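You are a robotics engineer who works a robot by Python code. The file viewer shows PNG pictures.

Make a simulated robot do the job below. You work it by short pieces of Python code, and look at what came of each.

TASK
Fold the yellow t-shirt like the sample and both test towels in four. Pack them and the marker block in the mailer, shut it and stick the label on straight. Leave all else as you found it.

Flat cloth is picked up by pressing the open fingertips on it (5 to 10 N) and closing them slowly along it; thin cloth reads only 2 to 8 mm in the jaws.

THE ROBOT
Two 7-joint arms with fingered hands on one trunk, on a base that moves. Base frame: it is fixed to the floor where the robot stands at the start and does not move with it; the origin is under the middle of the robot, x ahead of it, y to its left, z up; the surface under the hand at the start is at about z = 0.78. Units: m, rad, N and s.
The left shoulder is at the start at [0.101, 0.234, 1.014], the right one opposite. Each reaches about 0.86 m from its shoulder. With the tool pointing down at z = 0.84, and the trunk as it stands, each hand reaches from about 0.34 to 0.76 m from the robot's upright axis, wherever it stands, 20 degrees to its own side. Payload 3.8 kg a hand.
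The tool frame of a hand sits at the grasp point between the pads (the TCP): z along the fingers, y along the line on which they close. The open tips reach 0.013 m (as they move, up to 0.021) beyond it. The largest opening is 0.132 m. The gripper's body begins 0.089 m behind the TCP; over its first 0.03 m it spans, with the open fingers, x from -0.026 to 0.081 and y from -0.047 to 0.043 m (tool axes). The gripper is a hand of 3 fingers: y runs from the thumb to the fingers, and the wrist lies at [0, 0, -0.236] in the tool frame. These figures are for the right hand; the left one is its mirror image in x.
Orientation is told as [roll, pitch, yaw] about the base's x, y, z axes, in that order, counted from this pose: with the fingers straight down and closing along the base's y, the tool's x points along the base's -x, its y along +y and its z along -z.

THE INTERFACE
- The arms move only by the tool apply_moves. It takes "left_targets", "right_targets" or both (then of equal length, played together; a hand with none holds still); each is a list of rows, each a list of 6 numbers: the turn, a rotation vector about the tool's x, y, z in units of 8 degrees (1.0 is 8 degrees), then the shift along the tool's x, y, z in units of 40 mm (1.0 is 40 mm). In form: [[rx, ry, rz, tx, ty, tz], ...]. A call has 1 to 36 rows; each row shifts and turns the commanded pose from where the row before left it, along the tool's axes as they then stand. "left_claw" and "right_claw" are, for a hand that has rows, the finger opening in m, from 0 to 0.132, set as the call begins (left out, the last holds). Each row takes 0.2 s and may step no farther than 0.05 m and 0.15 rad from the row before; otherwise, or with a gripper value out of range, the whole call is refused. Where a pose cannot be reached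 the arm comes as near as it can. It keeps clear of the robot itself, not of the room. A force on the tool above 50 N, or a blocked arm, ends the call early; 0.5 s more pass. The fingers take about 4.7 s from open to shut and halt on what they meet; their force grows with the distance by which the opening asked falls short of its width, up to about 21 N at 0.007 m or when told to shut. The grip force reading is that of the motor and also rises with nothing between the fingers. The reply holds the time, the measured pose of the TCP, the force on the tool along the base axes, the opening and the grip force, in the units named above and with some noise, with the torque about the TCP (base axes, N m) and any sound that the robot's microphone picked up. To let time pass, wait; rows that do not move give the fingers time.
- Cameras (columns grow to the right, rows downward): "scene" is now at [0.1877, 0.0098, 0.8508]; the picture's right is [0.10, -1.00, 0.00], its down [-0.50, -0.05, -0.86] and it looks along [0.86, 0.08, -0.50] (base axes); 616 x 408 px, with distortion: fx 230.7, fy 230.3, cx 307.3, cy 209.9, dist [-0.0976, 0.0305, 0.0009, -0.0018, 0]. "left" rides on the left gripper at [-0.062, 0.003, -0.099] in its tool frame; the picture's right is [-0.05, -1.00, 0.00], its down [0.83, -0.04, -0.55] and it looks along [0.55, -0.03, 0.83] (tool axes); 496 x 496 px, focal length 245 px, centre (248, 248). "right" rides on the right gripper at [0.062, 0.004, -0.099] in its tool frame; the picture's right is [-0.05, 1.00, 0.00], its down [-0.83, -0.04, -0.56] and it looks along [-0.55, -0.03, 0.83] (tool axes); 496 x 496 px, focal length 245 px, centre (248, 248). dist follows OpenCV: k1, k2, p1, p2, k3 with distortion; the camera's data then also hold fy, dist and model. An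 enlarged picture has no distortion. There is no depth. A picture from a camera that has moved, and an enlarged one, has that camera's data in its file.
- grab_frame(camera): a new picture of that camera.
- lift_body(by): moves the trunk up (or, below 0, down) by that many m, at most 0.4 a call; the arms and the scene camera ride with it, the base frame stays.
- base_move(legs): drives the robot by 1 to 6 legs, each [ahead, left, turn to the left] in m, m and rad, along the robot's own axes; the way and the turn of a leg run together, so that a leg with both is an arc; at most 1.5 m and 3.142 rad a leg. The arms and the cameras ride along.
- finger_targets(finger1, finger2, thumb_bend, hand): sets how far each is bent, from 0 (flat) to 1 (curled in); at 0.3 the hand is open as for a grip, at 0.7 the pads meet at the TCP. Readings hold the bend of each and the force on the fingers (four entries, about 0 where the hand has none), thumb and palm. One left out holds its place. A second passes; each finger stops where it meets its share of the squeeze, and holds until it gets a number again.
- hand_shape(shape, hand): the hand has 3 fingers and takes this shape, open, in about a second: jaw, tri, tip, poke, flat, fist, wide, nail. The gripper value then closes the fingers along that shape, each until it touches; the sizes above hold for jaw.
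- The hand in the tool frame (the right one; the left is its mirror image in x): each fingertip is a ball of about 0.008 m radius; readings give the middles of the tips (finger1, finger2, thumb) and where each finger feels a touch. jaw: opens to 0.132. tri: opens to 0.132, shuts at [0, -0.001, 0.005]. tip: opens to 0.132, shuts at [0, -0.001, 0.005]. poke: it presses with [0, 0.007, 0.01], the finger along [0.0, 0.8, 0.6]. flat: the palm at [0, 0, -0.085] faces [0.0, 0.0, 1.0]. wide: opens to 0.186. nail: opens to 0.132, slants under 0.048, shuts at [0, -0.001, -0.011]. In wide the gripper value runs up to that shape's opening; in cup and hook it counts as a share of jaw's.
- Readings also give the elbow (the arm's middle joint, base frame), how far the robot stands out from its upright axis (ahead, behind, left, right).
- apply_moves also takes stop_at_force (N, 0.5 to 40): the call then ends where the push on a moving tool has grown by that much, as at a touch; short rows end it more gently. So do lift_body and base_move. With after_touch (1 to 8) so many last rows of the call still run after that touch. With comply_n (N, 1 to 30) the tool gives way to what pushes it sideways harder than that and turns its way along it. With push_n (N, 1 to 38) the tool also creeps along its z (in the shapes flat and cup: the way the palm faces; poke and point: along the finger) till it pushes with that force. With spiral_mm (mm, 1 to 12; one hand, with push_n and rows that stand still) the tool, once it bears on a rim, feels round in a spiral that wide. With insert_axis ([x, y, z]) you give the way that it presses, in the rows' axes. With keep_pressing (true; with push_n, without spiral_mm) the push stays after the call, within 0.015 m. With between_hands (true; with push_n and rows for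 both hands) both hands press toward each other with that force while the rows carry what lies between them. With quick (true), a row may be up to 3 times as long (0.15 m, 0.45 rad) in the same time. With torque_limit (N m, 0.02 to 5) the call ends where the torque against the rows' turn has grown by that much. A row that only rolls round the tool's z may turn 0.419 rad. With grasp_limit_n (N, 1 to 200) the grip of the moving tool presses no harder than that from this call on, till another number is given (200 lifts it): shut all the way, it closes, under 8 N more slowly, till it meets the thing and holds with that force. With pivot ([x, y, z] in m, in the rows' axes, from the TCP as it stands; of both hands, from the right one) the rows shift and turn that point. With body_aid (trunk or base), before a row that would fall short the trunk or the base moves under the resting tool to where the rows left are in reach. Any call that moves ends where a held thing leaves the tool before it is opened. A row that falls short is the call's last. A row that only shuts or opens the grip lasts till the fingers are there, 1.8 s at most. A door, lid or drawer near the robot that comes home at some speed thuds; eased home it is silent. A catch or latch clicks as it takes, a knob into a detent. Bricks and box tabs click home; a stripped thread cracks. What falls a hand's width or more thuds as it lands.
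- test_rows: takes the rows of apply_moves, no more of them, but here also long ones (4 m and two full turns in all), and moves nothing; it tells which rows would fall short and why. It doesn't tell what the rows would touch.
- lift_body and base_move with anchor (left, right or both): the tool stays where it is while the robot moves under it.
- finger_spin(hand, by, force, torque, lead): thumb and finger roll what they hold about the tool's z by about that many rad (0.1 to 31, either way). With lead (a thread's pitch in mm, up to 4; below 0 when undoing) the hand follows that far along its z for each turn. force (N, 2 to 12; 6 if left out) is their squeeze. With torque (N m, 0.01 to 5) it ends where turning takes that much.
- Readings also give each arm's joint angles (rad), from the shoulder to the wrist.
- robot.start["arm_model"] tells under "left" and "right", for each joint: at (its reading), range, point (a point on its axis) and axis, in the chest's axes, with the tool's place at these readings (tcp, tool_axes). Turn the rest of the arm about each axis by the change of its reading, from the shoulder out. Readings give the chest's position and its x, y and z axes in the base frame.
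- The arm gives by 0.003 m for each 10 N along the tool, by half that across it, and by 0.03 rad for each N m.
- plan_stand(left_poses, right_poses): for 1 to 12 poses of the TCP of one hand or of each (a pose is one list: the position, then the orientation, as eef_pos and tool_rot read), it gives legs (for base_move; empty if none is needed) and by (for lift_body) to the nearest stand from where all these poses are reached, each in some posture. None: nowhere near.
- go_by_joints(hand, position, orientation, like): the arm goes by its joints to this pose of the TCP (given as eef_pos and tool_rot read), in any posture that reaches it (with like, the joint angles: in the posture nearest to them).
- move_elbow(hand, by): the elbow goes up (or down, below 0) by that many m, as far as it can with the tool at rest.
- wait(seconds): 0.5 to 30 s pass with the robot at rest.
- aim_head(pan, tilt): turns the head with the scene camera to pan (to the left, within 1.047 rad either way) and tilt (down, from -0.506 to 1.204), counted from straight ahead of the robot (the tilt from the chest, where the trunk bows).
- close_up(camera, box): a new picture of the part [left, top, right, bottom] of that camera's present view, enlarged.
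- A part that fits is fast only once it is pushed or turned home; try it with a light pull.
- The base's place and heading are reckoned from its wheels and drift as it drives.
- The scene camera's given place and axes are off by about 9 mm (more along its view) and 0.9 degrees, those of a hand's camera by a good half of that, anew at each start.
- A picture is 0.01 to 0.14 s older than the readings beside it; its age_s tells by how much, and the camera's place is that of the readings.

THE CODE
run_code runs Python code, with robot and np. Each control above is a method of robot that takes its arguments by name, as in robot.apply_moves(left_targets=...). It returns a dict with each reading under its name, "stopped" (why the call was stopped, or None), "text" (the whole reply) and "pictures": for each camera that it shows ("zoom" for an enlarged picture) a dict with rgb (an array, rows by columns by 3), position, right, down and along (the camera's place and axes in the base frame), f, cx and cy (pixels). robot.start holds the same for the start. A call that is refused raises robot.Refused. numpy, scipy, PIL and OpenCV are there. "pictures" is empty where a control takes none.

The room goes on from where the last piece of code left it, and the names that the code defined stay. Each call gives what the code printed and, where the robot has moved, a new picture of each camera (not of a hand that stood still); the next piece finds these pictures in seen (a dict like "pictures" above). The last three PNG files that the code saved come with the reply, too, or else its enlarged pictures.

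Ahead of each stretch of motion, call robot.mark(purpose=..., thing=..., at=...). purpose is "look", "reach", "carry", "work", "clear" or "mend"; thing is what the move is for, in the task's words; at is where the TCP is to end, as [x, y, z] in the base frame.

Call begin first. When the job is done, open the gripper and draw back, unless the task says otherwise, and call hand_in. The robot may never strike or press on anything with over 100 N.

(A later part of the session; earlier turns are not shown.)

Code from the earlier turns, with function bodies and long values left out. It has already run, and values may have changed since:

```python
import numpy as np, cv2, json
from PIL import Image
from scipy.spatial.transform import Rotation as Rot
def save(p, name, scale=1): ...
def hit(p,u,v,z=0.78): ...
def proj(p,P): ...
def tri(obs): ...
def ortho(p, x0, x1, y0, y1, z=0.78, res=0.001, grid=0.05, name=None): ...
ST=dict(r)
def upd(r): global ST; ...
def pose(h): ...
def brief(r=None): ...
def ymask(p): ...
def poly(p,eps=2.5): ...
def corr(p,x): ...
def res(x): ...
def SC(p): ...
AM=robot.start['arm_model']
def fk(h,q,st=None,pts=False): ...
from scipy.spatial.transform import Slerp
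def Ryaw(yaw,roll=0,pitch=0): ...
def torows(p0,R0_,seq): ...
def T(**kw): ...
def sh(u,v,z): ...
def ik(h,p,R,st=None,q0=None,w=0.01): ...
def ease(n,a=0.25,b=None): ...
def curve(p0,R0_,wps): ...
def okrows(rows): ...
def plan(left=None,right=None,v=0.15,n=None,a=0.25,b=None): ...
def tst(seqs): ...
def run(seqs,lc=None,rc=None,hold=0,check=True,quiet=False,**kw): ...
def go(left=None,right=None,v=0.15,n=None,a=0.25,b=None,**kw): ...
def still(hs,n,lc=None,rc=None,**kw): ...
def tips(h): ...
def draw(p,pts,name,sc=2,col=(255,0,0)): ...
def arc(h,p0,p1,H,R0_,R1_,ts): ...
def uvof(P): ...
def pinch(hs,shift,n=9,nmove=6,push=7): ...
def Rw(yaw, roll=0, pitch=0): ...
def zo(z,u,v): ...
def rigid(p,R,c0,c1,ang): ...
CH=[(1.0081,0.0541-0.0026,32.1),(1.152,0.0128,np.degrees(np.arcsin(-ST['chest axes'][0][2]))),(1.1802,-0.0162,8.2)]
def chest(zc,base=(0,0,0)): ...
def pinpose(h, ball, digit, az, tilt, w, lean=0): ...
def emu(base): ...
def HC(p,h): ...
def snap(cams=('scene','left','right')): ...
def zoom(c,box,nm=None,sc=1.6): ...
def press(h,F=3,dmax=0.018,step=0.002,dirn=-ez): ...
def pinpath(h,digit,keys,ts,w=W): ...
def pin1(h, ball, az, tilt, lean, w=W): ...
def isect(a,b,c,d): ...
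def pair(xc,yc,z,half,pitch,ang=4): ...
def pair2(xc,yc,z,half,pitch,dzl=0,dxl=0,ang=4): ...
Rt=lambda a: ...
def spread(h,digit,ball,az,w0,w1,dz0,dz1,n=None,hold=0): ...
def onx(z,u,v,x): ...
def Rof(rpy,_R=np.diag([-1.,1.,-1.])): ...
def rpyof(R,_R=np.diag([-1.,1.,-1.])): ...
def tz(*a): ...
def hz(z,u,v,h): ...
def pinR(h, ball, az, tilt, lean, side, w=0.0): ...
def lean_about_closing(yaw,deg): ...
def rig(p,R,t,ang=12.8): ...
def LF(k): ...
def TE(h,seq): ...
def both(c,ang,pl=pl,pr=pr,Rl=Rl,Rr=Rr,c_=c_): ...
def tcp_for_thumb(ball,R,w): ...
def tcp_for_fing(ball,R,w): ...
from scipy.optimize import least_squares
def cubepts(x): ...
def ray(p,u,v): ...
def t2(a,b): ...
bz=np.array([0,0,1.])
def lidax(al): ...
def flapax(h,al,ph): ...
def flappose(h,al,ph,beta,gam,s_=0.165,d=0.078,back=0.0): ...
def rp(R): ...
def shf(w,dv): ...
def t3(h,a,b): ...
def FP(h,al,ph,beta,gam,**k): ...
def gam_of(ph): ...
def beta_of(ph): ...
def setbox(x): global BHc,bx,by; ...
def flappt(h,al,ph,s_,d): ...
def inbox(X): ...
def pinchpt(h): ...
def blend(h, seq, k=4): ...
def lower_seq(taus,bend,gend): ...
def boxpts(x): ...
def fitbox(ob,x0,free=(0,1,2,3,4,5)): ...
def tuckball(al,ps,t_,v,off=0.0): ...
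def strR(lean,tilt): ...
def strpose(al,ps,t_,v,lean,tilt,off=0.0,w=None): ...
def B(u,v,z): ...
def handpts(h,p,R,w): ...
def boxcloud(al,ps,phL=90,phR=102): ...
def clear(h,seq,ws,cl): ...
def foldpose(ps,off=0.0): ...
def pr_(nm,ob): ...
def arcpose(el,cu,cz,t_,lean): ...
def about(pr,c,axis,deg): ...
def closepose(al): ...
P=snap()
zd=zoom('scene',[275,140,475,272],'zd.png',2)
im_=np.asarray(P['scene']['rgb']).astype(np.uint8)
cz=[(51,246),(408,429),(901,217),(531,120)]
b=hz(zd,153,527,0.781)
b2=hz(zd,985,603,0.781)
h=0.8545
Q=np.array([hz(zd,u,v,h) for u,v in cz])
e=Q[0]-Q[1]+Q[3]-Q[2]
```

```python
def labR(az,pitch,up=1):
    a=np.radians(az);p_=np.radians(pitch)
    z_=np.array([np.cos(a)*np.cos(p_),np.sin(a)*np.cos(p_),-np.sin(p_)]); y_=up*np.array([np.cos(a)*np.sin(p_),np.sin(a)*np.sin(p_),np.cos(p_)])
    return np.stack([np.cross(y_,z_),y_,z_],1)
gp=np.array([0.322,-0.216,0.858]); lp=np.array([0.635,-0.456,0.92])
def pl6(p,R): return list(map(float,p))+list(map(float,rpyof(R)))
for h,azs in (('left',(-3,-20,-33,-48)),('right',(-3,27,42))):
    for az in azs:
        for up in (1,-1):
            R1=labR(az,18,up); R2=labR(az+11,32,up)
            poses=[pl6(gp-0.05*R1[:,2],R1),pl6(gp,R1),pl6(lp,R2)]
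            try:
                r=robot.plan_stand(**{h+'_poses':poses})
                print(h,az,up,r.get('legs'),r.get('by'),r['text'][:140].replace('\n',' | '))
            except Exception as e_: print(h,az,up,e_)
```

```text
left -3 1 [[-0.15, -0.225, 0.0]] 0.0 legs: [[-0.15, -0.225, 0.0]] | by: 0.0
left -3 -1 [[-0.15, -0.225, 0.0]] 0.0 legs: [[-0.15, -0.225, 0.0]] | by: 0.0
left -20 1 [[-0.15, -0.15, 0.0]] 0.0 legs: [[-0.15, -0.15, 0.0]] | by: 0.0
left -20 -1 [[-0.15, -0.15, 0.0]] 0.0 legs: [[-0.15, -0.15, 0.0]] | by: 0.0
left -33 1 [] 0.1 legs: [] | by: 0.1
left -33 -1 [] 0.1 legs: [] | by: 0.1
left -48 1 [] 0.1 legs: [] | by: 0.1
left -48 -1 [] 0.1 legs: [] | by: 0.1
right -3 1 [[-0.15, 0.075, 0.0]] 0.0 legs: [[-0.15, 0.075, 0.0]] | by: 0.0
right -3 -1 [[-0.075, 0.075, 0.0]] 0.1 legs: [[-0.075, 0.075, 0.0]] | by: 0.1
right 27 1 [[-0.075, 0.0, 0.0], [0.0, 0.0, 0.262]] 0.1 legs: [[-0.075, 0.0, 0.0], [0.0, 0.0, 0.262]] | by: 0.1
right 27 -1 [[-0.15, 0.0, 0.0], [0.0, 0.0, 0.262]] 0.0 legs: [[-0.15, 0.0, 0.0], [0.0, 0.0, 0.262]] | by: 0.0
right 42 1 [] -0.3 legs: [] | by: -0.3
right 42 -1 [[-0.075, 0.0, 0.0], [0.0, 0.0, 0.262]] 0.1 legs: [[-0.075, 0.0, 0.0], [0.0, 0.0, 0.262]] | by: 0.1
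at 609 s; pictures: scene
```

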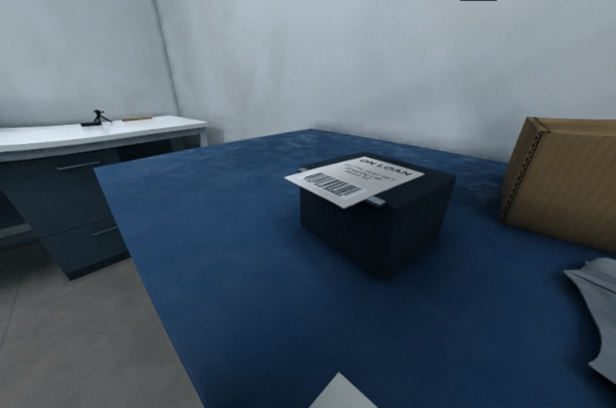

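```python
print(CH)
base=ST['robot x, y, heading']
stU=chest(1.172,base); print(stU['chest position'], chest(1.07,base)['chest position'])
def postures(h,p,R,st,n=40,seed=0):
    rg=np.array(AM[h]['range']); rs=np.random.RandomState(seed); out=[]
    for i in range(n):
        q0=rg[:,0]+(rg[:,1]-rg[:,0])*rs.uniform(0.1,0.9,7)
        q,ep,er,Pj=ik(h,p,R,st,q0,w=0.003)
        if ep<0.002 and er<0.02: out.append((Pj[3].round(2).tolist(),q.round(2).tolist(),round(float(np.min(np.minimum(q-rg[:,0],rg[:,1]-q))),2)))
    return sorted(out,key=lambda t:t[0][2])
for up in (1,-1):
    print('grasp up',up)
    for o_ in postures('left',gp,labR(-33,18,up),stU,30): print('  ',o_)
print(ST['left_joint angles'])
```

```text
[(1.0081, 0.051500000000000004, 32.1), (1.1196, np.float64(0.02525666738686604), np.float64(21.31529925977884)), (1.152, 0.0128, np.float64(15.74163907199324)), (1.1802, -0.0162, 8.2)]
[ 0.0204 -0.4192  1.172 ] [ 0.0651 -0.4165  1.07  ]
grasp up 1
   ([-0.09, -0.29, 0.89], [-0.33, -0.38, 0.45, 2.41, 1.14, -1.42, -1.26], 0.02)
   ([-0.09, -0.29, 0.89], [-0.33, -0.38, 0.45, 2.41, 1.14, -1.42, -1.26], 0.02)
   ([-0.13, -0.23, 0.89], [-0.43, -0.14, 0.27, 2.4, -1.96, 1.16, 2.0], 0.11)
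   ([-0.16, -0.13, 0.91], [-0.49, 0.2, 0.09, 2.4, 1.21, -0.82, -0.98], 0.11)
   ([-0.17, -0.09, 0.92], [-0.5, 0.34, 0.02, 2.4, 1.19, -0.68, -0.91], 0.11)
   ([-0.14, 0.03, 0.97], [-0.46, 0.77, -0.21, 2.4, 0.85, -0.27, -0.38], 0.11)
   ([-0.13, 0.04, 0.98], [-0.45, 0.81, -0.23, 2.4, 0.75, -0.24, -0.26], 0.11)
   ([-0.13, 0.04, 0.98], [-0.45, 0.82, -0.24, 2.4, 0.73, -0.24, -0.23], 0.11)
   ([-0.13, 0.04, 0.98], [-0.44, 0.83, -0.25, 2.4, 0.68, -0.23, -0.18], 0.11)
   ([-0.11, 0.07, 1.0], [-0.41, 0.93, -0.32, 2.41, 0.2, -0.18, 0.34], 0.11)
   ([-0.11, 0.06, 1.0], [-0.42, 0.9, -0.3, 2.4, -2.77, 0.19, -2.98], 0.02)
   ([-0.11, 0.06, 1.0], [-0.41, 0.92, -0.3, 2.4, -2.84, 0.18, -2.91], 0.02)
   ([-0.11, 0.06, 1.0], [-0.42, 0.91, -0.3, 2.4, -2.8, 0.18, -2.95], 0.06)
   ([-0.11, 0.06, 1.0], [-0.42, 0.9, -0.3, 2.4, -2.77, 0.19, -2.98], 0.02)
   ([-0.11, 0.06, 1.0], [-0.42, 0.9, -0.3, 2.4, 0.36, -0.19, 0.17], 0.11)
   ([-0.11, 0.07, 1.0], [-0.41, 0.93, -0.31, 2.41, 0.24, -0.18, 0.3], 0.11)
   ([-0.09, 0.09, 1.02], [-0.35, 1.05, -0.41, 2.41, -0.48, -0.2, 1.07], 0.1)
   ([-0.07, 0.1, 1.03], [-0.3, 1.13, -0.49, 2.41, -0.78, -0.25, 1.41], 0.1)
   ([0.01, 0.13, 1.08], [-0.01, 1.36, -0.89, 2.43, -1.15, -0.52, 1.89], 0.09)
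   ([0.02, 0.14, 1.09], [0.09, 1.4, -1.0, 2.43, 1.96, 0.58, -1.21], 0.08)
   ([0.04, 0.14, 1.09], [0.2, 1.43, -1.14, 2.43, -1.2, -0.64, 1.97], 0.08)
   ([0.06, 0.14, 1.1], [0.33, 1.45, -1.3, 2.44, 1.92, 0.71, -1.13], 0.08)
   ([0.08, 0.14, 1.11], [0.47, 1.46, -1.46, 2.44, -1.24, -0.77, 2.05], 0.08)
   ([0.09, 0.14, 1.11], [0.51, 1.47, -1.52, 2.44, 1.9, 0.79, -1.09], 0.07)
   ([0.09, 0.14, 1.11], [0.56, 1.47, -1.57, 2.44, 1.89, 0.82, -1.08], 0.07)
grasp up -1
   ([-0.09, -0.29, 0.89], [-0.33, -0.38, 0.45, 2.41, 1.14, -1.42, 1.89], 0.02)
   ([-0.11, -0.26, 0.89], [-0.39, -0.26, 0.35, 2.41, -1.98, 1.29, -1.2], 0.11)
   ([-0.09, -0.29, 0.89], [-0.33, -0.38, 0.45, 2.41, 1.14, -1.42, 1.89], 0.02)
   ([-0.16, -0.16, 0.9], [-0.48, 0.1, 0.14, 2.4, -1.94, 0.92, -1.03], 0.11)
   ([-0.17, -0.09, 0.92], [-0.5, 0.33, 0.02, 2.4, -1.95, 0.69, -0.91], 0.11)
   ([-0.16, -0.07, 0.93], [-0.5, 0.4, -0.01, 2.4, 1.18, -0.62, 2.28], 0.11)
   ([-0.16, -0.05, 0.93], [-0.49, 0.47, -0.05, 2.4, 1.16, -0.56, 2.33], 0.11)
   ([-0.15, -0.02, 0.95], [-0.49, 0.6, -0.11, 2.4, -2.05, 0.43, -0.69], 0.11)
   ([-0.13, 0.04, 0.98], [-0.45, 0.8, -0.23, 2.4, -2.37, 0.25, -0.29], 0.11)
   ([-0.13, 0.04, 0.98], [-0.45, 0.81, -0.23, 2.4, 0.75, -0.24, 2.88], 0.11)
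   ([-0.11, 0.07, 1.0], [-0.41, 0.93, -0.31, 2.41, 0.24, -0.18, -2.84], 0.11)
   ([-0.09, 0.08, 1.01], [-0.37, 1.02, -0.38, 2.41, -0.3, -0.18, -2.26], 0.11)
   ([-0.09, 0.08, 1.01], [-0.38, 1.01, -0.37, 2.41, -0.24, -0.18, -2.33], 0.11)
   ([-0.1, 0.08, 1.01], [-0.38, 1.0, -0.37, 2.41, -0.18, -0.18, -2.39], 0.11)
   ([-0.08, 0.09, 1.02], [-0.34, 1.07, -0.43, 2.41, -0.57, -0.21, -1.97], 0.1)
   ([-0.07, 0.1, 1.03], [-0.32, 1.11, -0.47, 2.41, -0.7, -0.23, -1.82], 0.1)
   ([-0.06, 0.11, 1.04], [-0.27, 1.17, -0.54, 2.41, -0.89, -0.29, -1.6], 0.1)
   ([-0.05, 0.12, 1.05], [-0.24, 1.2, -0.58, 2.41, 2.19, 0.32, 1.61], 0.1)
   ([-0.02, 0.13, 1.06], [-0.14, 1.29, -0.72, 2.42, -1.08, -0.42, -1.36], 0.09)
   ([-0.01, 0.13, 1.07], [-0.08, 1.33, -0.8, 2.42, -1.12, -0.47, -1.31], 0.09)
   ([0.0, 0.13, 1.08], [-0.03, 1.35, -0.87, 2.43, -1.14, -0.51, -1.27], 0.09)
   ([0.04, 0.14, 1.09], [0.2, 1.43, -1.14, 2.43, -1.2, -0.64, -1.17], 0.08)
   ([0.03, 0.14, 1.09], [0.11, 1.41, -1.03, 2.43, -1.19, -0.6, -1.2], 0.08)
   ([0.07, 0.14, 1.11], [0.41, 1.46, -1.39, 2.44, 1.91, 0.75, 2.03], 0.08)
   ([0.08, 0.14, 1.11], [0.45, 1.46, -1.45, 2.44, -1.24, -0.77, -1.1], 0.07)
   ([0.07, 0.14, 1.11], [0.43, 1.46, -1.41, 2.44, -1.24, -0.75, -1.11], 0.08)
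   ([0.11, 0.14, 1.12], [0.68, 1.46, -1.72, 2.44, -1.26, -0.87, -1.05], 0.08)
[2.044, 0.623, -1.084, 1.34, -1.442, 1.26, -1.922]
at 609 s; pictures: none, as the robot has not moved
```

```python
AZ=-40; PT=12
R1=labR(AZ,PT,1)
def yawR(R,deg): return Rot.from_rotvec(np.radians(deg)*bz).as_matrix()@R
def tiltR(R,deg,axis): return Rot.from_rotvec(np.radians(deg)*np.array(axis)).as_matrix()@R
path=[(np.array([0.290,-0.175,0.862]),R1),(gp,R1),(gp+[0.0,0,0.03],tiltR(R1,12,[0,1,0])),(gp+[0.03,0,0.08],tiltR(R1,20,[0,1,0])),(np.array([0.45,-0.32,0.99]),yawR(tiltR(R1,15,[0,1,0]),5)),(np.array([0.58,-0.43,0.97]),yawR(tiltR(R1,14,[0,1,0]),11)),(lp,yawR(tiltR(R1,12,[0,1,0]),11)),(lp+[-0.05,0.01,0.0],yawR(tiltR(R1,18,[0,1,0]),11))]
for q0 in ([0.2,1.43,-1.14,2.4,-1.2,-0.64,1.97],[0.33,1.45,-1.3,2.4,1.92,0.71,-1.13]):
    q=np.array(q0); print('branch')
    for i,(a,b) in enumerate(zip([path[0]]+path[:-1],path)):
        sl=Slerp([0,1],Rot.from_matrix([a[1],b[1]]))
        for t_ in np.linspace(0,1,7)[1:]:
            q,ep,er,Pj=ik('left',a[0]+(b[0]-a[0])*t_,sl(t_).as_matrix(),stU,q,w=0.02)
        print('  ',b[0].round(3),q.round(2),'elbow',Pj[3].round(2),'wrist',Pj[5].round(2),round(ep,4))
```

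```text
branch
   [ 0.29  -0.175  0.862] [ 0.21  1.59 -1.27  2.3  -1.86 -0.75  2.59] elbow [0.04 0.15 1.14] wrist [ 0.11 -0.03  0.91] 0.0
   [ 0.322 -0.216  0.858] [ 0.27  1.45 -1.23  2.31 -1.63 -0.62  2.38] elbow [0.05 0.14 1.1 ] wrist [ 0.14 -0.07  0.91] 0.0
   [ 0.322 -0.216  0.888] [ 0.37  1.62 -1.2   2.49 -1.25 -0.48  2.3 ] elbow [0.06 0.15 1.16] wrist [ 0.16 -0.07  0.97] 0.0
   [ 0.352 -0.216  0.938] [-0.2   1.07 -0.    2.49  1.2  -0.6   0.02] elbow [-0.04  0.1   1.02] wrist [ 0.21 -0.06  1.04] 0.0044
   [ 0.45 -0.32  0.99] [ 0.3   0.18 -0.09  2.47  0.6  -1.39  0.01] elbow [ 0.1  -0.12  0.86] wrist [ 0.28 -0.19  1.08] 0.0
   [ 0.58 -0.43  0.97] [ 0.58 -0.07 -0.27  1.94  0.2  -1.14  0.07] elbow [ 0.18 -0.22  0.88] wrist [ 0.39 -0.31  1.06] 0.0
   [ 0.635 -0.456  0.92 ] [ 0.65 -0.08 -0.27  1.62  0.2  -0.86  0.03] elbow [ 0.2  -0.22  0.89] wrist [ 0.45 -0.34  1.  ] 0.0
   [ 0.585 -0.446  0.92 ] [ 0.55 -0.09 -0.29  1.82  0.19 -1.06  0.08] elbow [ 0.17 -0.22  0.88] wrist [ 0.41 -0.33  1.02] 0.0
branch
   [ 0.29  -0.175  0.862] [ 0.32  1.59 -1.42  2.3   1.31  0.79 -0.57] elbow [0.05 0.15 1.15] wrist [ 0.11 -0.03  0.91] 0.0
   [ 0.322 -0.216  0.858] [ 0.39  1.46 -1.37  2.32  1.53  0.68 -0.77] elbow [0.07 0.14 1.11] wrist [ 0.14 -0.07  0.91] 0.0
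   [ 0.322 -0.216  0.888] [ 0.49  1.63 -1.34  2.49  1.87  0.52 -0.82] elbow [0.07 0.15 1.16] wrist [ 0.16 -0.07  0.97] 0.0
   [ 0.352 -0.216  0.938] [ 0.05  1.64 -0.5   2.49  2.84  0.14 -1.44] elbow [0.04 0.15 1.17] wrist [ 0.21 -0.06  1.04] 0.0061
   [ 0.45 -0.32  0.99] [ 2.16  1.03 -2.5   2.49  2.61  0.98 -0.54] elbow [ 0.29 -0.01  1.33] wrist [ 0.28 -0.19  1.08] 0.0
   [ 0.58 -0.43  0.97] [ 2.29  0.39 -2.55  1.95  2.84  0.93 -0.03] elbow [ 0.34 -0.21  1.34] wrist [ 0.4  -0.3   1.06] 0.0027
   [ 0.635 -0.456  0.92 ] [ 2.08  0.31 -2.47  1.62  2.84  0.84 -0.11] elbow [ 0.36 -0.22  1.26] wrist [ 0.45 -0.33  1.  ] 0.0022
   [ 0.585 -0.446  0.92 ] [ 2.19  0.3  -2.55  1.82  2.84  0.89  0.03] elbow [ 0.35 -0.23  1.3 ] wrist [ 0.41 -0.32  1.02] 0.0026
at 609 s; pictures: none, as the robot has not moved
```

```python
def simpath(h,path,st,q,w=0.02):
    q=np.array(q)
    for a,b in zip(path[:-1],path[1:]):
        sl=Slerp([0,1],Rot.from_matrix([a[1],b[1]]))
        for t_ in np.linspace(0,1,9)[1:]:
            q,ep,er,Pj=ik(h,a[0]+(b[0]-a[0])*t_,sl(t_).as_matrix(),st,q,w=w)
        print('  ',b[0].round(3),q.round(2),'elbow',Pj[3].round(2),'wrist',Pj[5].round(2),round(ep,4))
    return q
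hd=base[2]; fw=np.array([np.cos(hd),np.sin(hd),0])
for BK in (0.28,0.32):
  for az in (-10,):
    print(BK,az)
    b2=[base[0]-BK*fw[0],base[1]-BK*fw[1],hd]; stB=chest(1.07,b2); stF=chest(1.07,base)
    R1=labR(az,12,-1)
    p0=(pose('left')[0]-BK*fw,pose('left')[1])
    path=[p0,(np.array([0.27,-0.30,0.93]),Slerp([0,1],Rot.from_matrix([p0[1],R1]))(0.7).as_matrix()),(np.array([0.275,-0.21,0.864]),R1),(gp,R1),(gp+[0,0,0.03],tiltR(R1,10,[0,1,0])),(gp+[0.02,-0.01,0.07],tiltR(R1,14,[0,1,0])),(np.array([0.33,-0.44,0.98]),yawR(tiltR(R1,14,[0,1,0]),11))]
    q=simpath('left',path,stB,ST['left_joint angles'])
    Rpl=yawR(tiltR(R1,14,[0,1,0]),11)
    q=simpath('left',[(path[-1][0]+BK*fw,Rpl),(lp,Rpl),(lp+[-0.05,-0.005,0.0],tiltR(Rpl,6,[0,1,0]))],stF,q)
    E_=emu(b2); print(T(left=[E_(w) for w in path[1:]]).split('\n')[0])
```

```text
0.28 -10
   [ 0.27 -0.3   0.93] [ 0.71  0.95 -0.27  2.36 -2.57  0.76 -0.05] elbow [-0.09  0.05  0.87] wrist [ 0.08 -0.17  0.98] 0.0
   [ 0.275 -0.21   0.864] [ 0.41  0.03  0.13  2.36 -2.84  0.97 -0.22] elbow [-0.19 -0.19  0.74] wrist [ 0.05 -0.17  0.91] 0.0
   [ 0.322 -0.216  0.858] [ 0.55 -0.05  0.2   2.21 -2.84  0.96 -0.33] elbow [-0.15 -0.21  0.74] wrist [ 0.09 -0.18  0.91] 0.0
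   [ 0.322 -0.216  0.888] [ 0.7   0.6  -0.1   2.27 -2.84  1.19  0.45] elbow [-0.09 -0.03  0.8 ] wrist [ 0.11 -0.17  0.98] 0.0012
   [ 0.342 -0.226  0.928] [ 0.92  0.74 -0.2   2.23 -2.75  1.34  0.62] elbow [-0.03 -0.01  0.85] wrist [ 0.13 -0.19  1.03] 0.0
   [ 0.33 -0.44  0.98] [ 1.76  0.54 -1.06  1.99 -2.84  1.81  1.46] elbow [ 0.13 -0.15  1.01] wrist [ 0.12 -0.44  1.08] 0.0
   [ 0.635 -0.456  0.92 ] [ 1.84  0.48 -1.3   1.81 -2.84  1.65  1.65] elbow [ 0.42 -0.16  1.03] wrist [ 0.42 -0.46  1.02] 0.0
   [ 0.585 -0.461  0.92 ] [ 1.84  0.46 -1.24  1.92 -2.73  1.79  1.66] elbow [ 0.42 -0.16  1.03] wrist [ 0.38 -0.46  1.04] 0.0
every row is in reach
0.32 -10
   [ 0.27 -0.3   0.93] [ 0.81  0.95 -0.31  2.22 -2.5   0.71 -0.11] elbow [-0.1   0.04  0.88] wrist [ 0.08 -0.17  0.98] 0.0
   [ 0.275 -0.21   0.864] [ 0.52  0.06  0.16  2.24 -2.84  0.96 -0.21] elbow [-0.2  -0.18  0.74] wrist [ 0.05 -0.17  0.91] 0.0
   [ 0.322 -0.216  0.858] [ 0.65 -0.01  0.22  2.08 -2.84  0.92 -0.32] elbow [-0.16 -0.21  0.75] wrist [ 0.09 -0.18  0.91] 0.0
   [ 0.322 -0.216  0.888] [ 0.79  0.65 -0.16  2.13 -2.84  1.12  0.5 ] elbow [-0.1  -0.03  0.82] wrist [ 0.11 -0.17  0.98] 0.0002
   [ 0.342 -0.226  0.928] [ 0.97  0.66 -0.16  2.08 -2.75  1.3   0.51] elbow [-0.05 -0.03  0.85] wrist [ 0.13 -0.19  1.03] 0.0
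   [ 0.33 -0.44  0.98] [ 1.76  0.55 -1.04  1.86 -2.84  1.69  1.41] elbow [ 0.09 -0.15  1.02] wrist [ 0.12 -0.44  1.08] 0.0
   [ 0.635 -0.456  0.92 ] [ 1.84  0.48 -1.3   1.81 -2.84  1.65  1.65] elbow [ 0.42 -0.16  1.03] wrist [ 0.42 -0.46  1.02] 0.0
   [ 0.585 -0.461  0.92 ] [ 1.84  0.46 -1.24  1.92 -2.73  1.79  1.66] elbow [ 0.42 -0.16  1.03] wrist [ 0.38 -0.46  1.04] 0.0
every row is in reach
at 609 s; pictures: scene
```

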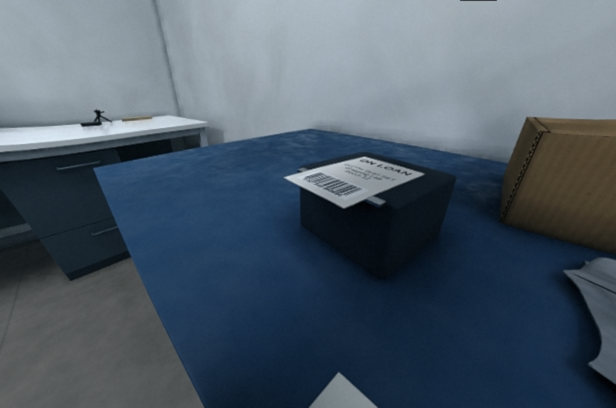

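```python
def ike(h,p,R,st,q0,ez_):
    q0=np.array(q0);rg=np.array(AM[h]['range'])
    def f(q):
        a,Bm,Pj=fk(h,q,st,True);return np.concatenate([(a-p)*10,Rot.from_matrix(Bm@R.T).as_rotvec()*2,(q-q0)*0.003,[(Pj[3][2]-ez_)*0.5]])
    o=least_squares(f,np.clip(q0,rg[:,0]+.03,rg[:,1]-.03),bounds=(rg[:,0]+.02,rg[:,1]-.02))
    a,Bm,Pj=fk(h,o.x,st,True); return o.x,np.linalg.norm(a-p),Pj
def simpath2(h,path,st,q,ez_):
    for a,b in zip(path[:-1],path[1:]):
        sl=Slerp([0,1],Rot.from_matrix([a[1],b[1]]))
        for t_ in np.linspace(0,1,5)[1:]:
            q,ep,Pj=ike(h,a[0]+(b[0]-a[0])*t_,sl(t_).as_matrix(),st,q,ez_)
        print('  ',b[0].round(3),q.round(2),'elbow',Pj[3].round(2),'wrist',Pj[5].round(2),round(ep,4))
    return q
BK=0.28; b2=[base[0]-BK*fw[0],base[1]-BK*fw[1],hd]; stB=chest(1.07,b2); stF=chest(1.07,base)
for az,up,q7 in ((-22,1,1.5),(-12,-1,-1.6)):
    print(az,up); R1=labR(az,12,up); Rpl=yawR(tiltR(R1,14,[0,1,0]),11)
    pre=(gp-0.045*R1[:,2]-[0,0,0.004],R1)
    path=[pre,pre,(gp,R1),(gp+[0,0,0.03],tiltR(R1,10,[0,1,0])),(gp+[0.02,-0.01,0.07],tiltR(R1,14,[0,1,0])),(np.array([0.33,-0.44,0.98]),Rpl)]
    q=simpath2('left',path,stB,[0.8,1.3,-1.0,2.3,-0.8,-0.8,q7],1.02)
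    q=simpath2('left',[(path[-1][0]+BK*fw,Rpl),(lp,Rpl),(lp+[-0.05,-0.005,0.0],tiltR(Rpl,6,[0,1,0]))],stF,q,1.05)
```

```text
-22 1
   [ 0.281 -0.2    0.863] [ 0.91  1.49 -0.94  2.3  -0.51 -0.65  1.84] elbow [-0.09  0.11  1.02] wrist [ 0.07 -0.11  0.91] 0.0
   [ 0.322 -0.216  0.858] [ 1.17  1.41 -1.17  2.18 -0.49 -0.66  1.88] elbow [-0.05  0.1   1.02] wrist [ 0.11 -0.13  0.91] 0.0
   [ 0.322 -0.216  0.888] [ 1.06  1.42 -0.82  2.22  0.21 -0.62  1.34] elbow [-0.06  0.1   1.02] wrist [ 0.12 -0.13  0.97] 0.0
   [ 0.342 -0.226  0.928] [ 1.15  1.37 -0.7   2.18  0.61 -0.73  1.05] elbow [-0.04  0.09  1.02] wrist [ 0.15 -0.14  1.03] 0.0
   [ 0.33 -0.44  0.98] [ 1.73  0.69 -1.05  2.09  0.36 -1.55  1.43] elbow [ 0.12 -0.1   1.02] wrist [ 0.12 -0.39  1.08] 0.0
   [ 0.635 -0.456  0.92 ] [ 1.87  0.64 -1.38  1.92  0.32 -1.38  1.68] elbow [ 0.41 -0.11  1.05] wrist [ 0.43 -0.41  1.02] 0.0
   [ 0.585 -0.461  0.92 ] [ 1.87  0.63 -1.32  2.04  0.44 -1.52  1.69] elbow [ 0.41 -0.12  1.05] wrist [ 0.39 -0.41  1.04] 0.0
-12 -1
   [ 0.279 -0.207  0.863] [ 1.16  1.42 -1.24  2.38 -0.44 -1.03 -1.32] elbow [-0.05  0.1   1.02] wrist [ 0.05 -0.16  0.91] 0.0
   [ 0.322 -0.216  0.858] [ 1.31  1.35 -1.34  2.24 -0.4  -0.98 -1.29] elbow [-0.02  0.08  1.02] wrist [ 0.1  -0.17  0.91] 0.0
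   [ 0.322 -0.216  0.888] [ 1.21  1.37 -0.97  2.29  0.12 -0.94 -1.66] elbow [-0.04  0.09  1.02] wrist [ 0.11 -0.17  0.98] 0.0
   [ 0.342 -0.226  0.928] [ 1.27  1.31 -0.81  2.24  0.44 -1.01 -1.89] elbow [-0.02  0.08  1.02] wrist [ 0.13 -0.18  1.03] 0.0
   [ 0.33 -0.44  0.98] [ 1.77  0.57 -1.07  2.01  0.32 -1.77 -1.67] elbow [ 0.13 -0.14  1.02] wrist [ 0.12 -0.43  1.08] 0.0
   [ 0.635 -0.456  0.92 ] [ 1.91  0.53 -1.38  1.83  0.35 -1.58 -1.42] elbow [ 0.42 -0.15  1.05] wrist [ 0.42 -0.45  1.02] 0.0
   [ 0.585 -0.461  0.92 ] [ 1.91  0.51 -1.32  1.95  0.47 -1.72 -1.41] elbow [ 0.42 -0.16  1.05] wrist [ 0.38 -0.45  1.04] 0.0
at 609 s; pictures: none, as the robot has not moved
```

```python
BK=0.29; b2=[base[0]-BK*fw[0],base[1]-BK*fw[1],hd]; stB=chest(1.07,b2)
AZ=-14; R1=labR(AZ,12,-1)
q0=np.array(ST['left_joint angles'])
for pre in (np.array([0.272,-0.208,0.868]),np.array([0.265,-0.225,0.885])):
    q1,ep,Pj=ike('left',pre,R1,stB,[1.16,1.42,-1.24,2.38,-0.44,-1.03,-1.32],1.03); print(q1.round(2),ep)
    for t_ in np.linspace(0,1,11):
        p,R,Pj=fk('left',q0+(q1-q0)*t_,stB,True); print('  ',p.round(3),'wrist',Pj[5].round(2),'elbow',Pj[3].round(2))
```

```text
[ 1.19  1.45 -1.26  2.37 -0.45 -0.97 -1.3 ] 3.078073938809468e-08
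   [ 0.315 -0.518  0.985] wrist [ 0.28 -0.4   1.19] elbow [ 0.13 -0.15  1.11]
   [ 0.308 -0.525  0.976] wrist [ 0.28 -0.37  1.15] elbow [ 0.12 -0.12  1.09]
   [ 0.301 -0.525  0.974] wrist [ 0.27 -0.34  1.11] elbow [ 0.11 -0.09  1.07]
   [ 0.297 -0.517  0.974] wrist [ 0.26 -0.31  1.08] elbow [ 0.1  -0.06  1.06]
   [ 0.296 -0.499  0.976] wrist [ 0.24 -0.28  1.04] elbow [ 0.08 -0.03  1.04]
   [ 0.299 -0.471  0.974] wrist [ 0.22 -0.25  1.01] elbow [0.06 0.   1.03]
   [ 0.304 -0.434  0.967] wrist [ 0.19 -0.23  0.98] elbow [0.04 0.03 1.02]
   [ 0.308 -0.388  0.952] wrist [ 0.16 -0.21  0.96] elbow [0.01 0.05 1.02]
   [ 0.307 -0.334  0.929] wrist [ 0.12 -0.18  0.94] elbow [-0.01  0.07  1.02]
   [ 0.296 -0.273  0.9  ] wrist [ 0.09 -0.17  0.93] elbow [-0.04  0.09  1.02]
   [ 0.272 -0.208  0.868] wrist [ 0.05 -0.15  0.92] elbow [-0.07  0.1   1.03]
[ 1.23  1.43 -1.24  2.43 -0.37 -1.03 -1.36] 5.2792255379155875e-08
   [ 0.315 -0.518  0.985] wrist [ 0.28 -0.4   1.19] elbow [ 0.13 -0.15  1.11]
   [ 0.304 -0.529  0.98 ] wrist [ 0.28 -0.37  1.15] elbow [ 0.12 -0.12  1.09]
   [ 0.294 -0.533  0.982] wrist [ 0.27 -0.34  1.12] elbow [ 0.11 -0.09  1.07]
   [ 0.287 -0.527  0.987] wrist [ 0.25 -0.31  1.08] elbow [ 0.1  -0.06  1.06]
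   [ 0.285 -0.511  0.993] wrist [ 0.23 -0.29  1.05] elbow [ 0.08 -0.03  1.04]
   [ 0.288 -0.485  0.995] wrist [ 0.21 -0.26  1.02] elbow [ 0.06 -0.    1.03]
   [ 0.294 -0.449  0.99 ] wrist [ 0.18 -0.24  0.99] elbow [0.04 0.02 1.03]
   [ 0.299 -0.403  0.976] wrist [ 0.15 -0.22  0.97] elbow [0.02 0.04 1.02]
   [ 0.3   -0.349  0.952] wrist [ 0.12 -0.2   0.95] elbow [-0.01  0.06  1.02]
   [ 0.289 -0.289  0.92 ] wrist [ 0.08 -0.18  0.94] elbow [-0.03  0.08  1.02]
   [ 0.265 -0.225  0.885] wrist [ 0.04 -0.17  0.93] elbow [-0.06  0.1   1.03]
at 609 s; pictures: none, as the robot has not moved
```

```python
BASE_F=list(ST['robot x, y, heading'])
robot.mark(purpose='reach',thing='label',at=gp.tolist())
r=upd(robot.base_move(legs=[[-0.29,0,0]])); brief(r)
print([l for l in r['text'].split('\n') if ':' not in l])
r=upd(robot.aim_head(pan=0.25,tilt=0.2))
Ps=snap(['scene'])['scene']; save(Ps,'cur_scene.png',2); print(Ps['position'],Ps['along'])
print(proj(Ps,Q))
```

```text
t=611.0 stop=None base=[-0.2685, -0.4399, 0.067] chest=[-0.2263, -0.4353, 1.0702]
 l p=[0.3113, -0.5181, 0.9756] rpy=[  4.9 -31.8 -84.8] F=[-0.4, -0.4, 0.5] w=0.0727 g=0.1 ff=[0.0, 0.1, 0.0, 0.0, 0.1, 0.1] q=[2.044, 0.623, -1.084, 1.34, -1.442, 1.26, -1.922]
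 r p=[0.2739, -0.7354, 0.9876] rpy=[ 43.4 -51.    9.6] F=[0.2, 0.1, 0.1] w=0.0217 g=0.0 ff=[0.0, 0.1, 0.0, 0.0, 0.1, 0.1] q=[-0.691, 1.847, 1.014, 1.742, -0.257, 0.75, 0.735]
[]
[-0.0661 -0.4103  0.9597] [ 0.9372  0.2922 -0.1905]
[[250.6632 220.5788]
 [286.1575 224.0745]
 [307.7668 211.8347]
 [277.9173 209.7152]]
at 612 s; pictures: scene, right, left, cur_scene.png
```

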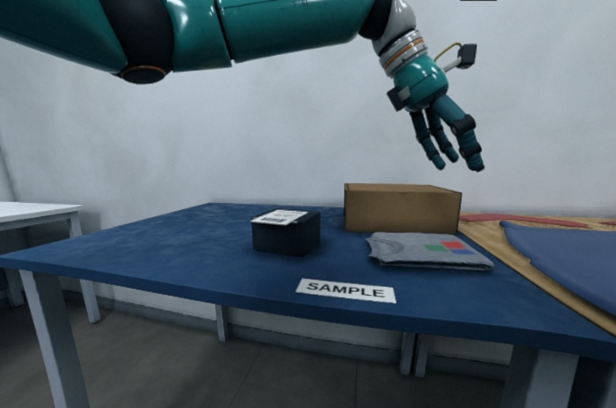

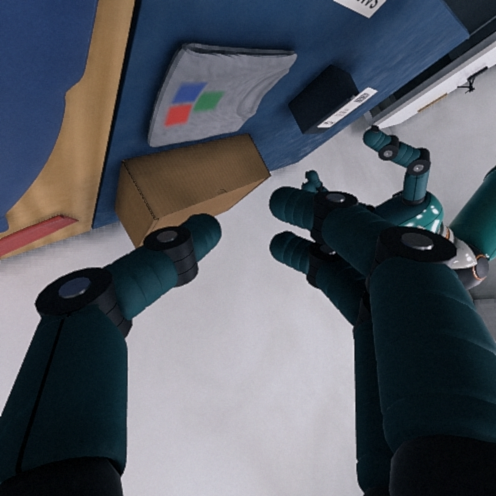

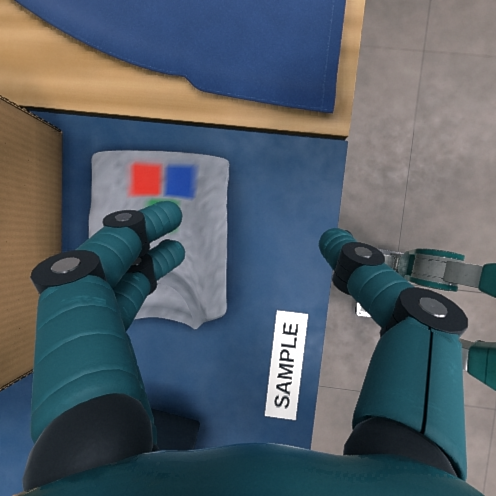

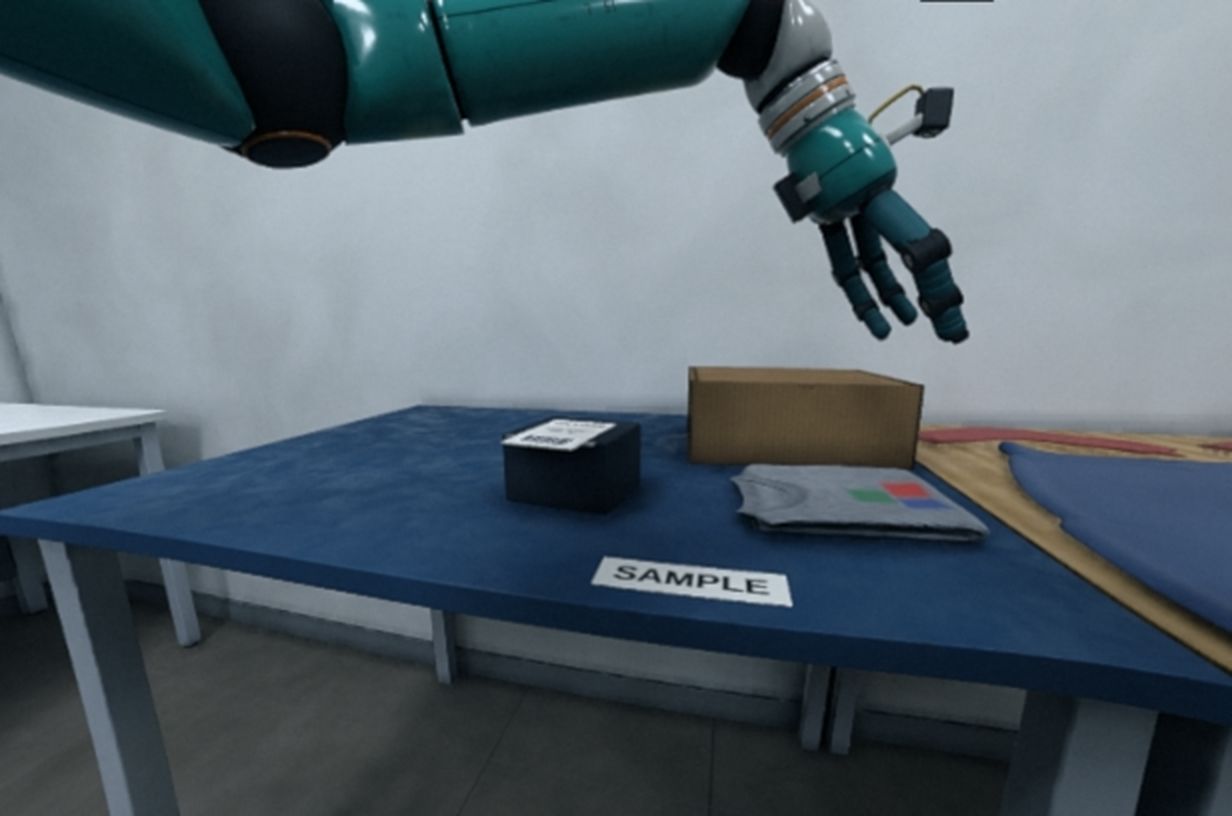

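```python
import inspect
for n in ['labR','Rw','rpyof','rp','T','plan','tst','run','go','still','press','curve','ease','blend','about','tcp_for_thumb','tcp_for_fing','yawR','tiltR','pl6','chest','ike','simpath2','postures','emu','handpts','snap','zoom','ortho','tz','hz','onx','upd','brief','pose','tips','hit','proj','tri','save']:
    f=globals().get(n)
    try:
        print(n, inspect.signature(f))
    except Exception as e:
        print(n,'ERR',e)
print(ST.keys())
print(brief() if False else '')
```

```text
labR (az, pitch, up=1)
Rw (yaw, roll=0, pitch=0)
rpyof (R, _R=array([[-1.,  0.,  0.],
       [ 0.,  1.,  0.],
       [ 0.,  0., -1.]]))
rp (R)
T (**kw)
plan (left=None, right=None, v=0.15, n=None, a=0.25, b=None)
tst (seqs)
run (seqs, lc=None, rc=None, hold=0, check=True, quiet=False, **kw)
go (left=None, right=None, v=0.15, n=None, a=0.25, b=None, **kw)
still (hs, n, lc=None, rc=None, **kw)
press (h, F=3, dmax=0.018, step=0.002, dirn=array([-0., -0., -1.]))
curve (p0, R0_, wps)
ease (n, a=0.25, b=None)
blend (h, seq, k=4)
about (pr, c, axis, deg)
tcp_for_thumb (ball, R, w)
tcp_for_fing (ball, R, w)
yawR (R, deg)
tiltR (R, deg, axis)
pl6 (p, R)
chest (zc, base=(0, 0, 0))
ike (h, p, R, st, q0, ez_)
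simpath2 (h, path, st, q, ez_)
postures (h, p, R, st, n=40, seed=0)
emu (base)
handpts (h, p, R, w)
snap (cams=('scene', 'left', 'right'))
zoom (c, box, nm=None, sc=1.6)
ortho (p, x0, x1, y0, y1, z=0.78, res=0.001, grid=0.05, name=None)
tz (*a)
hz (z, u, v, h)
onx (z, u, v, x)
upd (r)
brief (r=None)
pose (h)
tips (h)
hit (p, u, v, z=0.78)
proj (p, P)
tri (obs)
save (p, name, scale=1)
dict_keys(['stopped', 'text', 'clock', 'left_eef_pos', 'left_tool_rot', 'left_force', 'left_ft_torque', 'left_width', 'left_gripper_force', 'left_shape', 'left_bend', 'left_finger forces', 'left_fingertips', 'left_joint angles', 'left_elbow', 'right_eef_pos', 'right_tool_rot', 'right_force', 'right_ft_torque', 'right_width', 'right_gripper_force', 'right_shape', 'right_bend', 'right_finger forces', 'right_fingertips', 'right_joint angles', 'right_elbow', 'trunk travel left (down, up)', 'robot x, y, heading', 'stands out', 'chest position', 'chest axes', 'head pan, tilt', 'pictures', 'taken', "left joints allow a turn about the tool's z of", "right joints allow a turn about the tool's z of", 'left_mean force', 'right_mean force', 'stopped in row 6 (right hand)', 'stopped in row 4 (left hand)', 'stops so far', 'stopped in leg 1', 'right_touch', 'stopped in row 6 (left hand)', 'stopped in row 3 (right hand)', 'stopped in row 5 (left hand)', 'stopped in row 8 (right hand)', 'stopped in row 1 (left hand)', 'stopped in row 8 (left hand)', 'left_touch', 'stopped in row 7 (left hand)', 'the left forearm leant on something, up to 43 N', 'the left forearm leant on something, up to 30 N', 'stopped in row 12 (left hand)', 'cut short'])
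at 612 s; pictures: none, as the robot has not moved
```

```python
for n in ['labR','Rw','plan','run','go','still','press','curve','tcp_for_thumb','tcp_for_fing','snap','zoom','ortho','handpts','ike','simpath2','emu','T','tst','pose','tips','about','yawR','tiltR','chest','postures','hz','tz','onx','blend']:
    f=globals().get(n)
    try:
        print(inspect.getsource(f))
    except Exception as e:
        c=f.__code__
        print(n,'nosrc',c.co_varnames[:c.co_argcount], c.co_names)
P=snap()
print(type(P), P.keys() if hasattr(P,'keys') else None)
```

```text
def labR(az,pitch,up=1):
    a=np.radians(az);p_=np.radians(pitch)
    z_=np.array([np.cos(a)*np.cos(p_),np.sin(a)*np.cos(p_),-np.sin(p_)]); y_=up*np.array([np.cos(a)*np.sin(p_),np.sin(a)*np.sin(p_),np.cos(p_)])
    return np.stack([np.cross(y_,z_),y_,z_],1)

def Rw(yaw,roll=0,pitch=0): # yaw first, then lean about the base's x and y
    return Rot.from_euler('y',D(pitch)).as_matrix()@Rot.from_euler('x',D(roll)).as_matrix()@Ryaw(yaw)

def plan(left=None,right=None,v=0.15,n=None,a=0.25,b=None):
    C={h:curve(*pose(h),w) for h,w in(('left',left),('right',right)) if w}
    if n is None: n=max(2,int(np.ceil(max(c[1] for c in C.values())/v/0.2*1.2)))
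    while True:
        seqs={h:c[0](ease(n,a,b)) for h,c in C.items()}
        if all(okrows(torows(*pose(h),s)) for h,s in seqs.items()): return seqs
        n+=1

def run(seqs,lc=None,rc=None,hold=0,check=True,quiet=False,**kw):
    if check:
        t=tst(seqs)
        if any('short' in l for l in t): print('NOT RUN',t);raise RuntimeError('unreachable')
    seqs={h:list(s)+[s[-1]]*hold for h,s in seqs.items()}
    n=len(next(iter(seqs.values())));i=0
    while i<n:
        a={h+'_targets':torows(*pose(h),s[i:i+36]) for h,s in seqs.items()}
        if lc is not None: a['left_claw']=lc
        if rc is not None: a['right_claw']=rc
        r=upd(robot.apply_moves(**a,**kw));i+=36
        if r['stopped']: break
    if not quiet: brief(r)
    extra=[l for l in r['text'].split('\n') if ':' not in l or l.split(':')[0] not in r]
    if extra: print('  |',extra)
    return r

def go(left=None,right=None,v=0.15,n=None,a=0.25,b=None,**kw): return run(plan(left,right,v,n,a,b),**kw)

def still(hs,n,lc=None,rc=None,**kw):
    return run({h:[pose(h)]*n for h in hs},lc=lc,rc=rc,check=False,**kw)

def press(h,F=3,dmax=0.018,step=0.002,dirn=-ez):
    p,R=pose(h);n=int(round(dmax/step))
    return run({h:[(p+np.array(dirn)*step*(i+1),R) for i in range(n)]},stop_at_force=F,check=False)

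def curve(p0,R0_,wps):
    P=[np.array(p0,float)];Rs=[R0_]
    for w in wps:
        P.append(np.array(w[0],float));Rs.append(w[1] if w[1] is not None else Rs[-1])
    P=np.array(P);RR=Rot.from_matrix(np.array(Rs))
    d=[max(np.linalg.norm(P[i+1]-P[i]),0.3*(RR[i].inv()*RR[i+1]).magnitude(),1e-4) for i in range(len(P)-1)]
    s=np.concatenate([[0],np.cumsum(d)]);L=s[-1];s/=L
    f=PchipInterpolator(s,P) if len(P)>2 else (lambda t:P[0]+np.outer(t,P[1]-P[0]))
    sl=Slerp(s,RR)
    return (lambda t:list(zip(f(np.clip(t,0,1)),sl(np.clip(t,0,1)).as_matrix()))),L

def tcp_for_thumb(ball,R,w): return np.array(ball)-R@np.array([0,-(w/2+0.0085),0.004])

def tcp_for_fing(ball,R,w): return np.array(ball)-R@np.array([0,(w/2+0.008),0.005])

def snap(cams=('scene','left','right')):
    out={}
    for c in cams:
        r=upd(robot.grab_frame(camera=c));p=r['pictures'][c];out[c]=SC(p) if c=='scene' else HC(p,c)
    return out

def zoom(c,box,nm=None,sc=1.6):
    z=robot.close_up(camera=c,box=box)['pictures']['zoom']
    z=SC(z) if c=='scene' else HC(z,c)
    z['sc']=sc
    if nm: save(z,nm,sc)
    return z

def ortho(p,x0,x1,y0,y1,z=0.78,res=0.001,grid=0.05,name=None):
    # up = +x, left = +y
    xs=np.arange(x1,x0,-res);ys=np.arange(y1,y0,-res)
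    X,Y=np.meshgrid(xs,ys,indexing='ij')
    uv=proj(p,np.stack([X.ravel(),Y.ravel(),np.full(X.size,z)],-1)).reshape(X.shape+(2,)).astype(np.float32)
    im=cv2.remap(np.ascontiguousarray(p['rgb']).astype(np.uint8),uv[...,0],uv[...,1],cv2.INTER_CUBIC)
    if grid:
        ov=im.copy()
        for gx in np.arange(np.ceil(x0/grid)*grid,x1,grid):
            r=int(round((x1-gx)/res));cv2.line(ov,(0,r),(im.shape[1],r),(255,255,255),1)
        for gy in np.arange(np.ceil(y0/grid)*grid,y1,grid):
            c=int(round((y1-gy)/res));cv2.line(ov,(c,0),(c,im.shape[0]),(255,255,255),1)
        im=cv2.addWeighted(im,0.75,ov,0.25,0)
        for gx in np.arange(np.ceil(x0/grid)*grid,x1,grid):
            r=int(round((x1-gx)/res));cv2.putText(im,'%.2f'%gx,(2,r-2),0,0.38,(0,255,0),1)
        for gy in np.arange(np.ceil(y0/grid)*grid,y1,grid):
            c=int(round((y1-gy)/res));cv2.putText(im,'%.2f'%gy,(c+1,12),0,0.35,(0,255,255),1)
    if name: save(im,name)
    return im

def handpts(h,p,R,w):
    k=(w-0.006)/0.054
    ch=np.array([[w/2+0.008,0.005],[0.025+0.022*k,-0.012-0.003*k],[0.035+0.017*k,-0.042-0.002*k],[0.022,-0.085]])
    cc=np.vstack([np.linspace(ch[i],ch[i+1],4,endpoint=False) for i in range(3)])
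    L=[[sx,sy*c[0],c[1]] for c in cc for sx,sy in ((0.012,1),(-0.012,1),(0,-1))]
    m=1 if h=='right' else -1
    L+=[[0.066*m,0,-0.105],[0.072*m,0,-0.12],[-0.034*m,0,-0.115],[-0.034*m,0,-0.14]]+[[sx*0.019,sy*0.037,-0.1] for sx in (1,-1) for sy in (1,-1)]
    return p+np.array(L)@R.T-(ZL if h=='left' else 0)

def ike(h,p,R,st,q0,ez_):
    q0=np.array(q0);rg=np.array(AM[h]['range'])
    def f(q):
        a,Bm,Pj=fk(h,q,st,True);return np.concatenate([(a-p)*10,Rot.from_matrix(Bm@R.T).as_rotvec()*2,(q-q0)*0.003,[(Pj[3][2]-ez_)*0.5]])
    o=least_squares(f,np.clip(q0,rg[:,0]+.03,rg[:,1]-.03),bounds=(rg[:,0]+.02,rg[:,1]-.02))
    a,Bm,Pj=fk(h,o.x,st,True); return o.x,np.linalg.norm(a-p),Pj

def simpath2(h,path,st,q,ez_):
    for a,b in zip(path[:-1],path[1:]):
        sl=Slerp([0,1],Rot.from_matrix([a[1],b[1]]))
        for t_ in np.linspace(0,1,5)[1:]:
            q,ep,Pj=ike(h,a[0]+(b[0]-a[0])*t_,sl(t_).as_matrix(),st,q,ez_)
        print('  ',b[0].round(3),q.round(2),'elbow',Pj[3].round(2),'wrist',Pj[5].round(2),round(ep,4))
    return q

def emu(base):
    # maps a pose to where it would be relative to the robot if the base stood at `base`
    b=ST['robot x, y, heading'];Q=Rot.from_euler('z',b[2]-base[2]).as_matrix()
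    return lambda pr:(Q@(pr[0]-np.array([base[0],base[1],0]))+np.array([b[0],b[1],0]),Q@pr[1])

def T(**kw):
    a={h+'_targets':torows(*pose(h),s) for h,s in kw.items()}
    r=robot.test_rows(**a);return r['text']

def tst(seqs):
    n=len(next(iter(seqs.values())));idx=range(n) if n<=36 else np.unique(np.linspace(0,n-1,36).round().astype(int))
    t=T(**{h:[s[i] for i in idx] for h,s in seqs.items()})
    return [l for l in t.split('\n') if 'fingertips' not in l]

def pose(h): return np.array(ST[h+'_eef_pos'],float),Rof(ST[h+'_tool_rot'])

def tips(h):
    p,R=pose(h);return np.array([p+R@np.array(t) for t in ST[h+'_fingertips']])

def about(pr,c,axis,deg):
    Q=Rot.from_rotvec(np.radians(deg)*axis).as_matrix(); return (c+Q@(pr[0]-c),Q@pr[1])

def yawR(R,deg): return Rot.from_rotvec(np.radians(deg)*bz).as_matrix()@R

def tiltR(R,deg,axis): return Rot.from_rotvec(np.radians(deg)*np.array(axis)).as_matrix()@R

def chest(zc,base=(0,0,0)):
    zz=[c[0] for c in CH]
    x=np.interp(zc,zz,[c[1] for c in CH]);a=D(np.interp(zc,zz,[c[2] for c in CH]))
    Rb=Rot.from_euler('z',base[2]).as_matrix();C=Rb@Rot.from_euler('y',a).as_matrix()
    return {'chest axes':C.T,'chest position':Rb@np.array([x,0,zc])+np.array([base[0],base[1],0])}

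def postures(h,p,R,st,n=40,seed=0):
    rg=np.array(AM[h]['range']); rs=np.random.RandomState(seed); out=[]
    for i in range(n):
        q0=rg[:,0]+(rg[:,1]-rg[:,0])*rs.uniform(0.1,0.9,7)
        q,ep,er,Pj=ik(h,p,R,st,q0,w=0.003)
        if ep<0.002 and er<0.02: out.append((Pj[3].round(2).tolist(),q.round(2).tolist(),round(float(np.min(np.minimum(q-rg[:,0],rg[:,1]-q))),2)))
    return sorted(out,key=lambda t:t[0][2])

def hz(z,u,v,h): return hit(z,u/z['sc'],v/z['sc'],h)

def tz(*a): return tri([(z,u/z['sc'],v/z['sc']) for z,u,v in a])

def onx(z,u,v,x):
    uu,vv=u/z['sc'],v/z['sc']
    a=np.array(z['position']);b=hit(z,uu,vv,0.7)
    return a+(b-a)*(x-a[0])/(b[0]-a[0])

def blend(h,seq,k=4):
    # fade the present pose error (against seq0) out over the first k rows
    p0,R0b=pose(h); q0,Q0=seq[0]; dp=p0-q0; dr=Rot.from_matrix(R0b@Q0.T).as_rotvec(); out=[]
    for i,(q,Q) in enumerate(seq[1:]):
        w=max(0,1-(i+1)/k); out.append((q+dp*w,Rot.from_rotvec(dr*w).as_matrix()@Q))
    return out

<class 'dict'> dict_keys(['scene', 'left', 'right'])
at 612 s; pictures: none, as the robot has not moved
```

```python
save(P['scene'],'s.png',2)
print(proj(P['scene'],np.array(Q)))
uv=proj(P['scene'],np.array(Q)); c=uv.mean(0)
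Zs=zoom('scene',[int(c[0]-60),int(c[1]-40),int(c[0]+60),int(c[1]+40)],'zs.png')
save(P['left'],'l.png',1.6)
brief(ST) if False else None
print(ST['left_eef_pos'],ST['left_tool_rot'],ST['left_elbow'],ST['right_eef_pos'],ST['robot x, y, heading'],ST['chest position'],ST['stands out'])
```

```text
[[250.6632 220.5788]
 [286.1575 224.0745]
 [307.7668 211.8347]
 [277.9173 209.7152]]
[0.3112, -0.5182, 0.9753] [0.084, -0.555, -1.478] [0.1249, -0.1511, 1.105] [0.2739, -0.7353, 0.9873] [-0.2689, -0.4399, 0.067] [-0.2263, -0.4353, 1.0702] [0.64, 0.28, 0.33, 0.62]
at 612 s; pictures: s.png, zs.png, l.png
```

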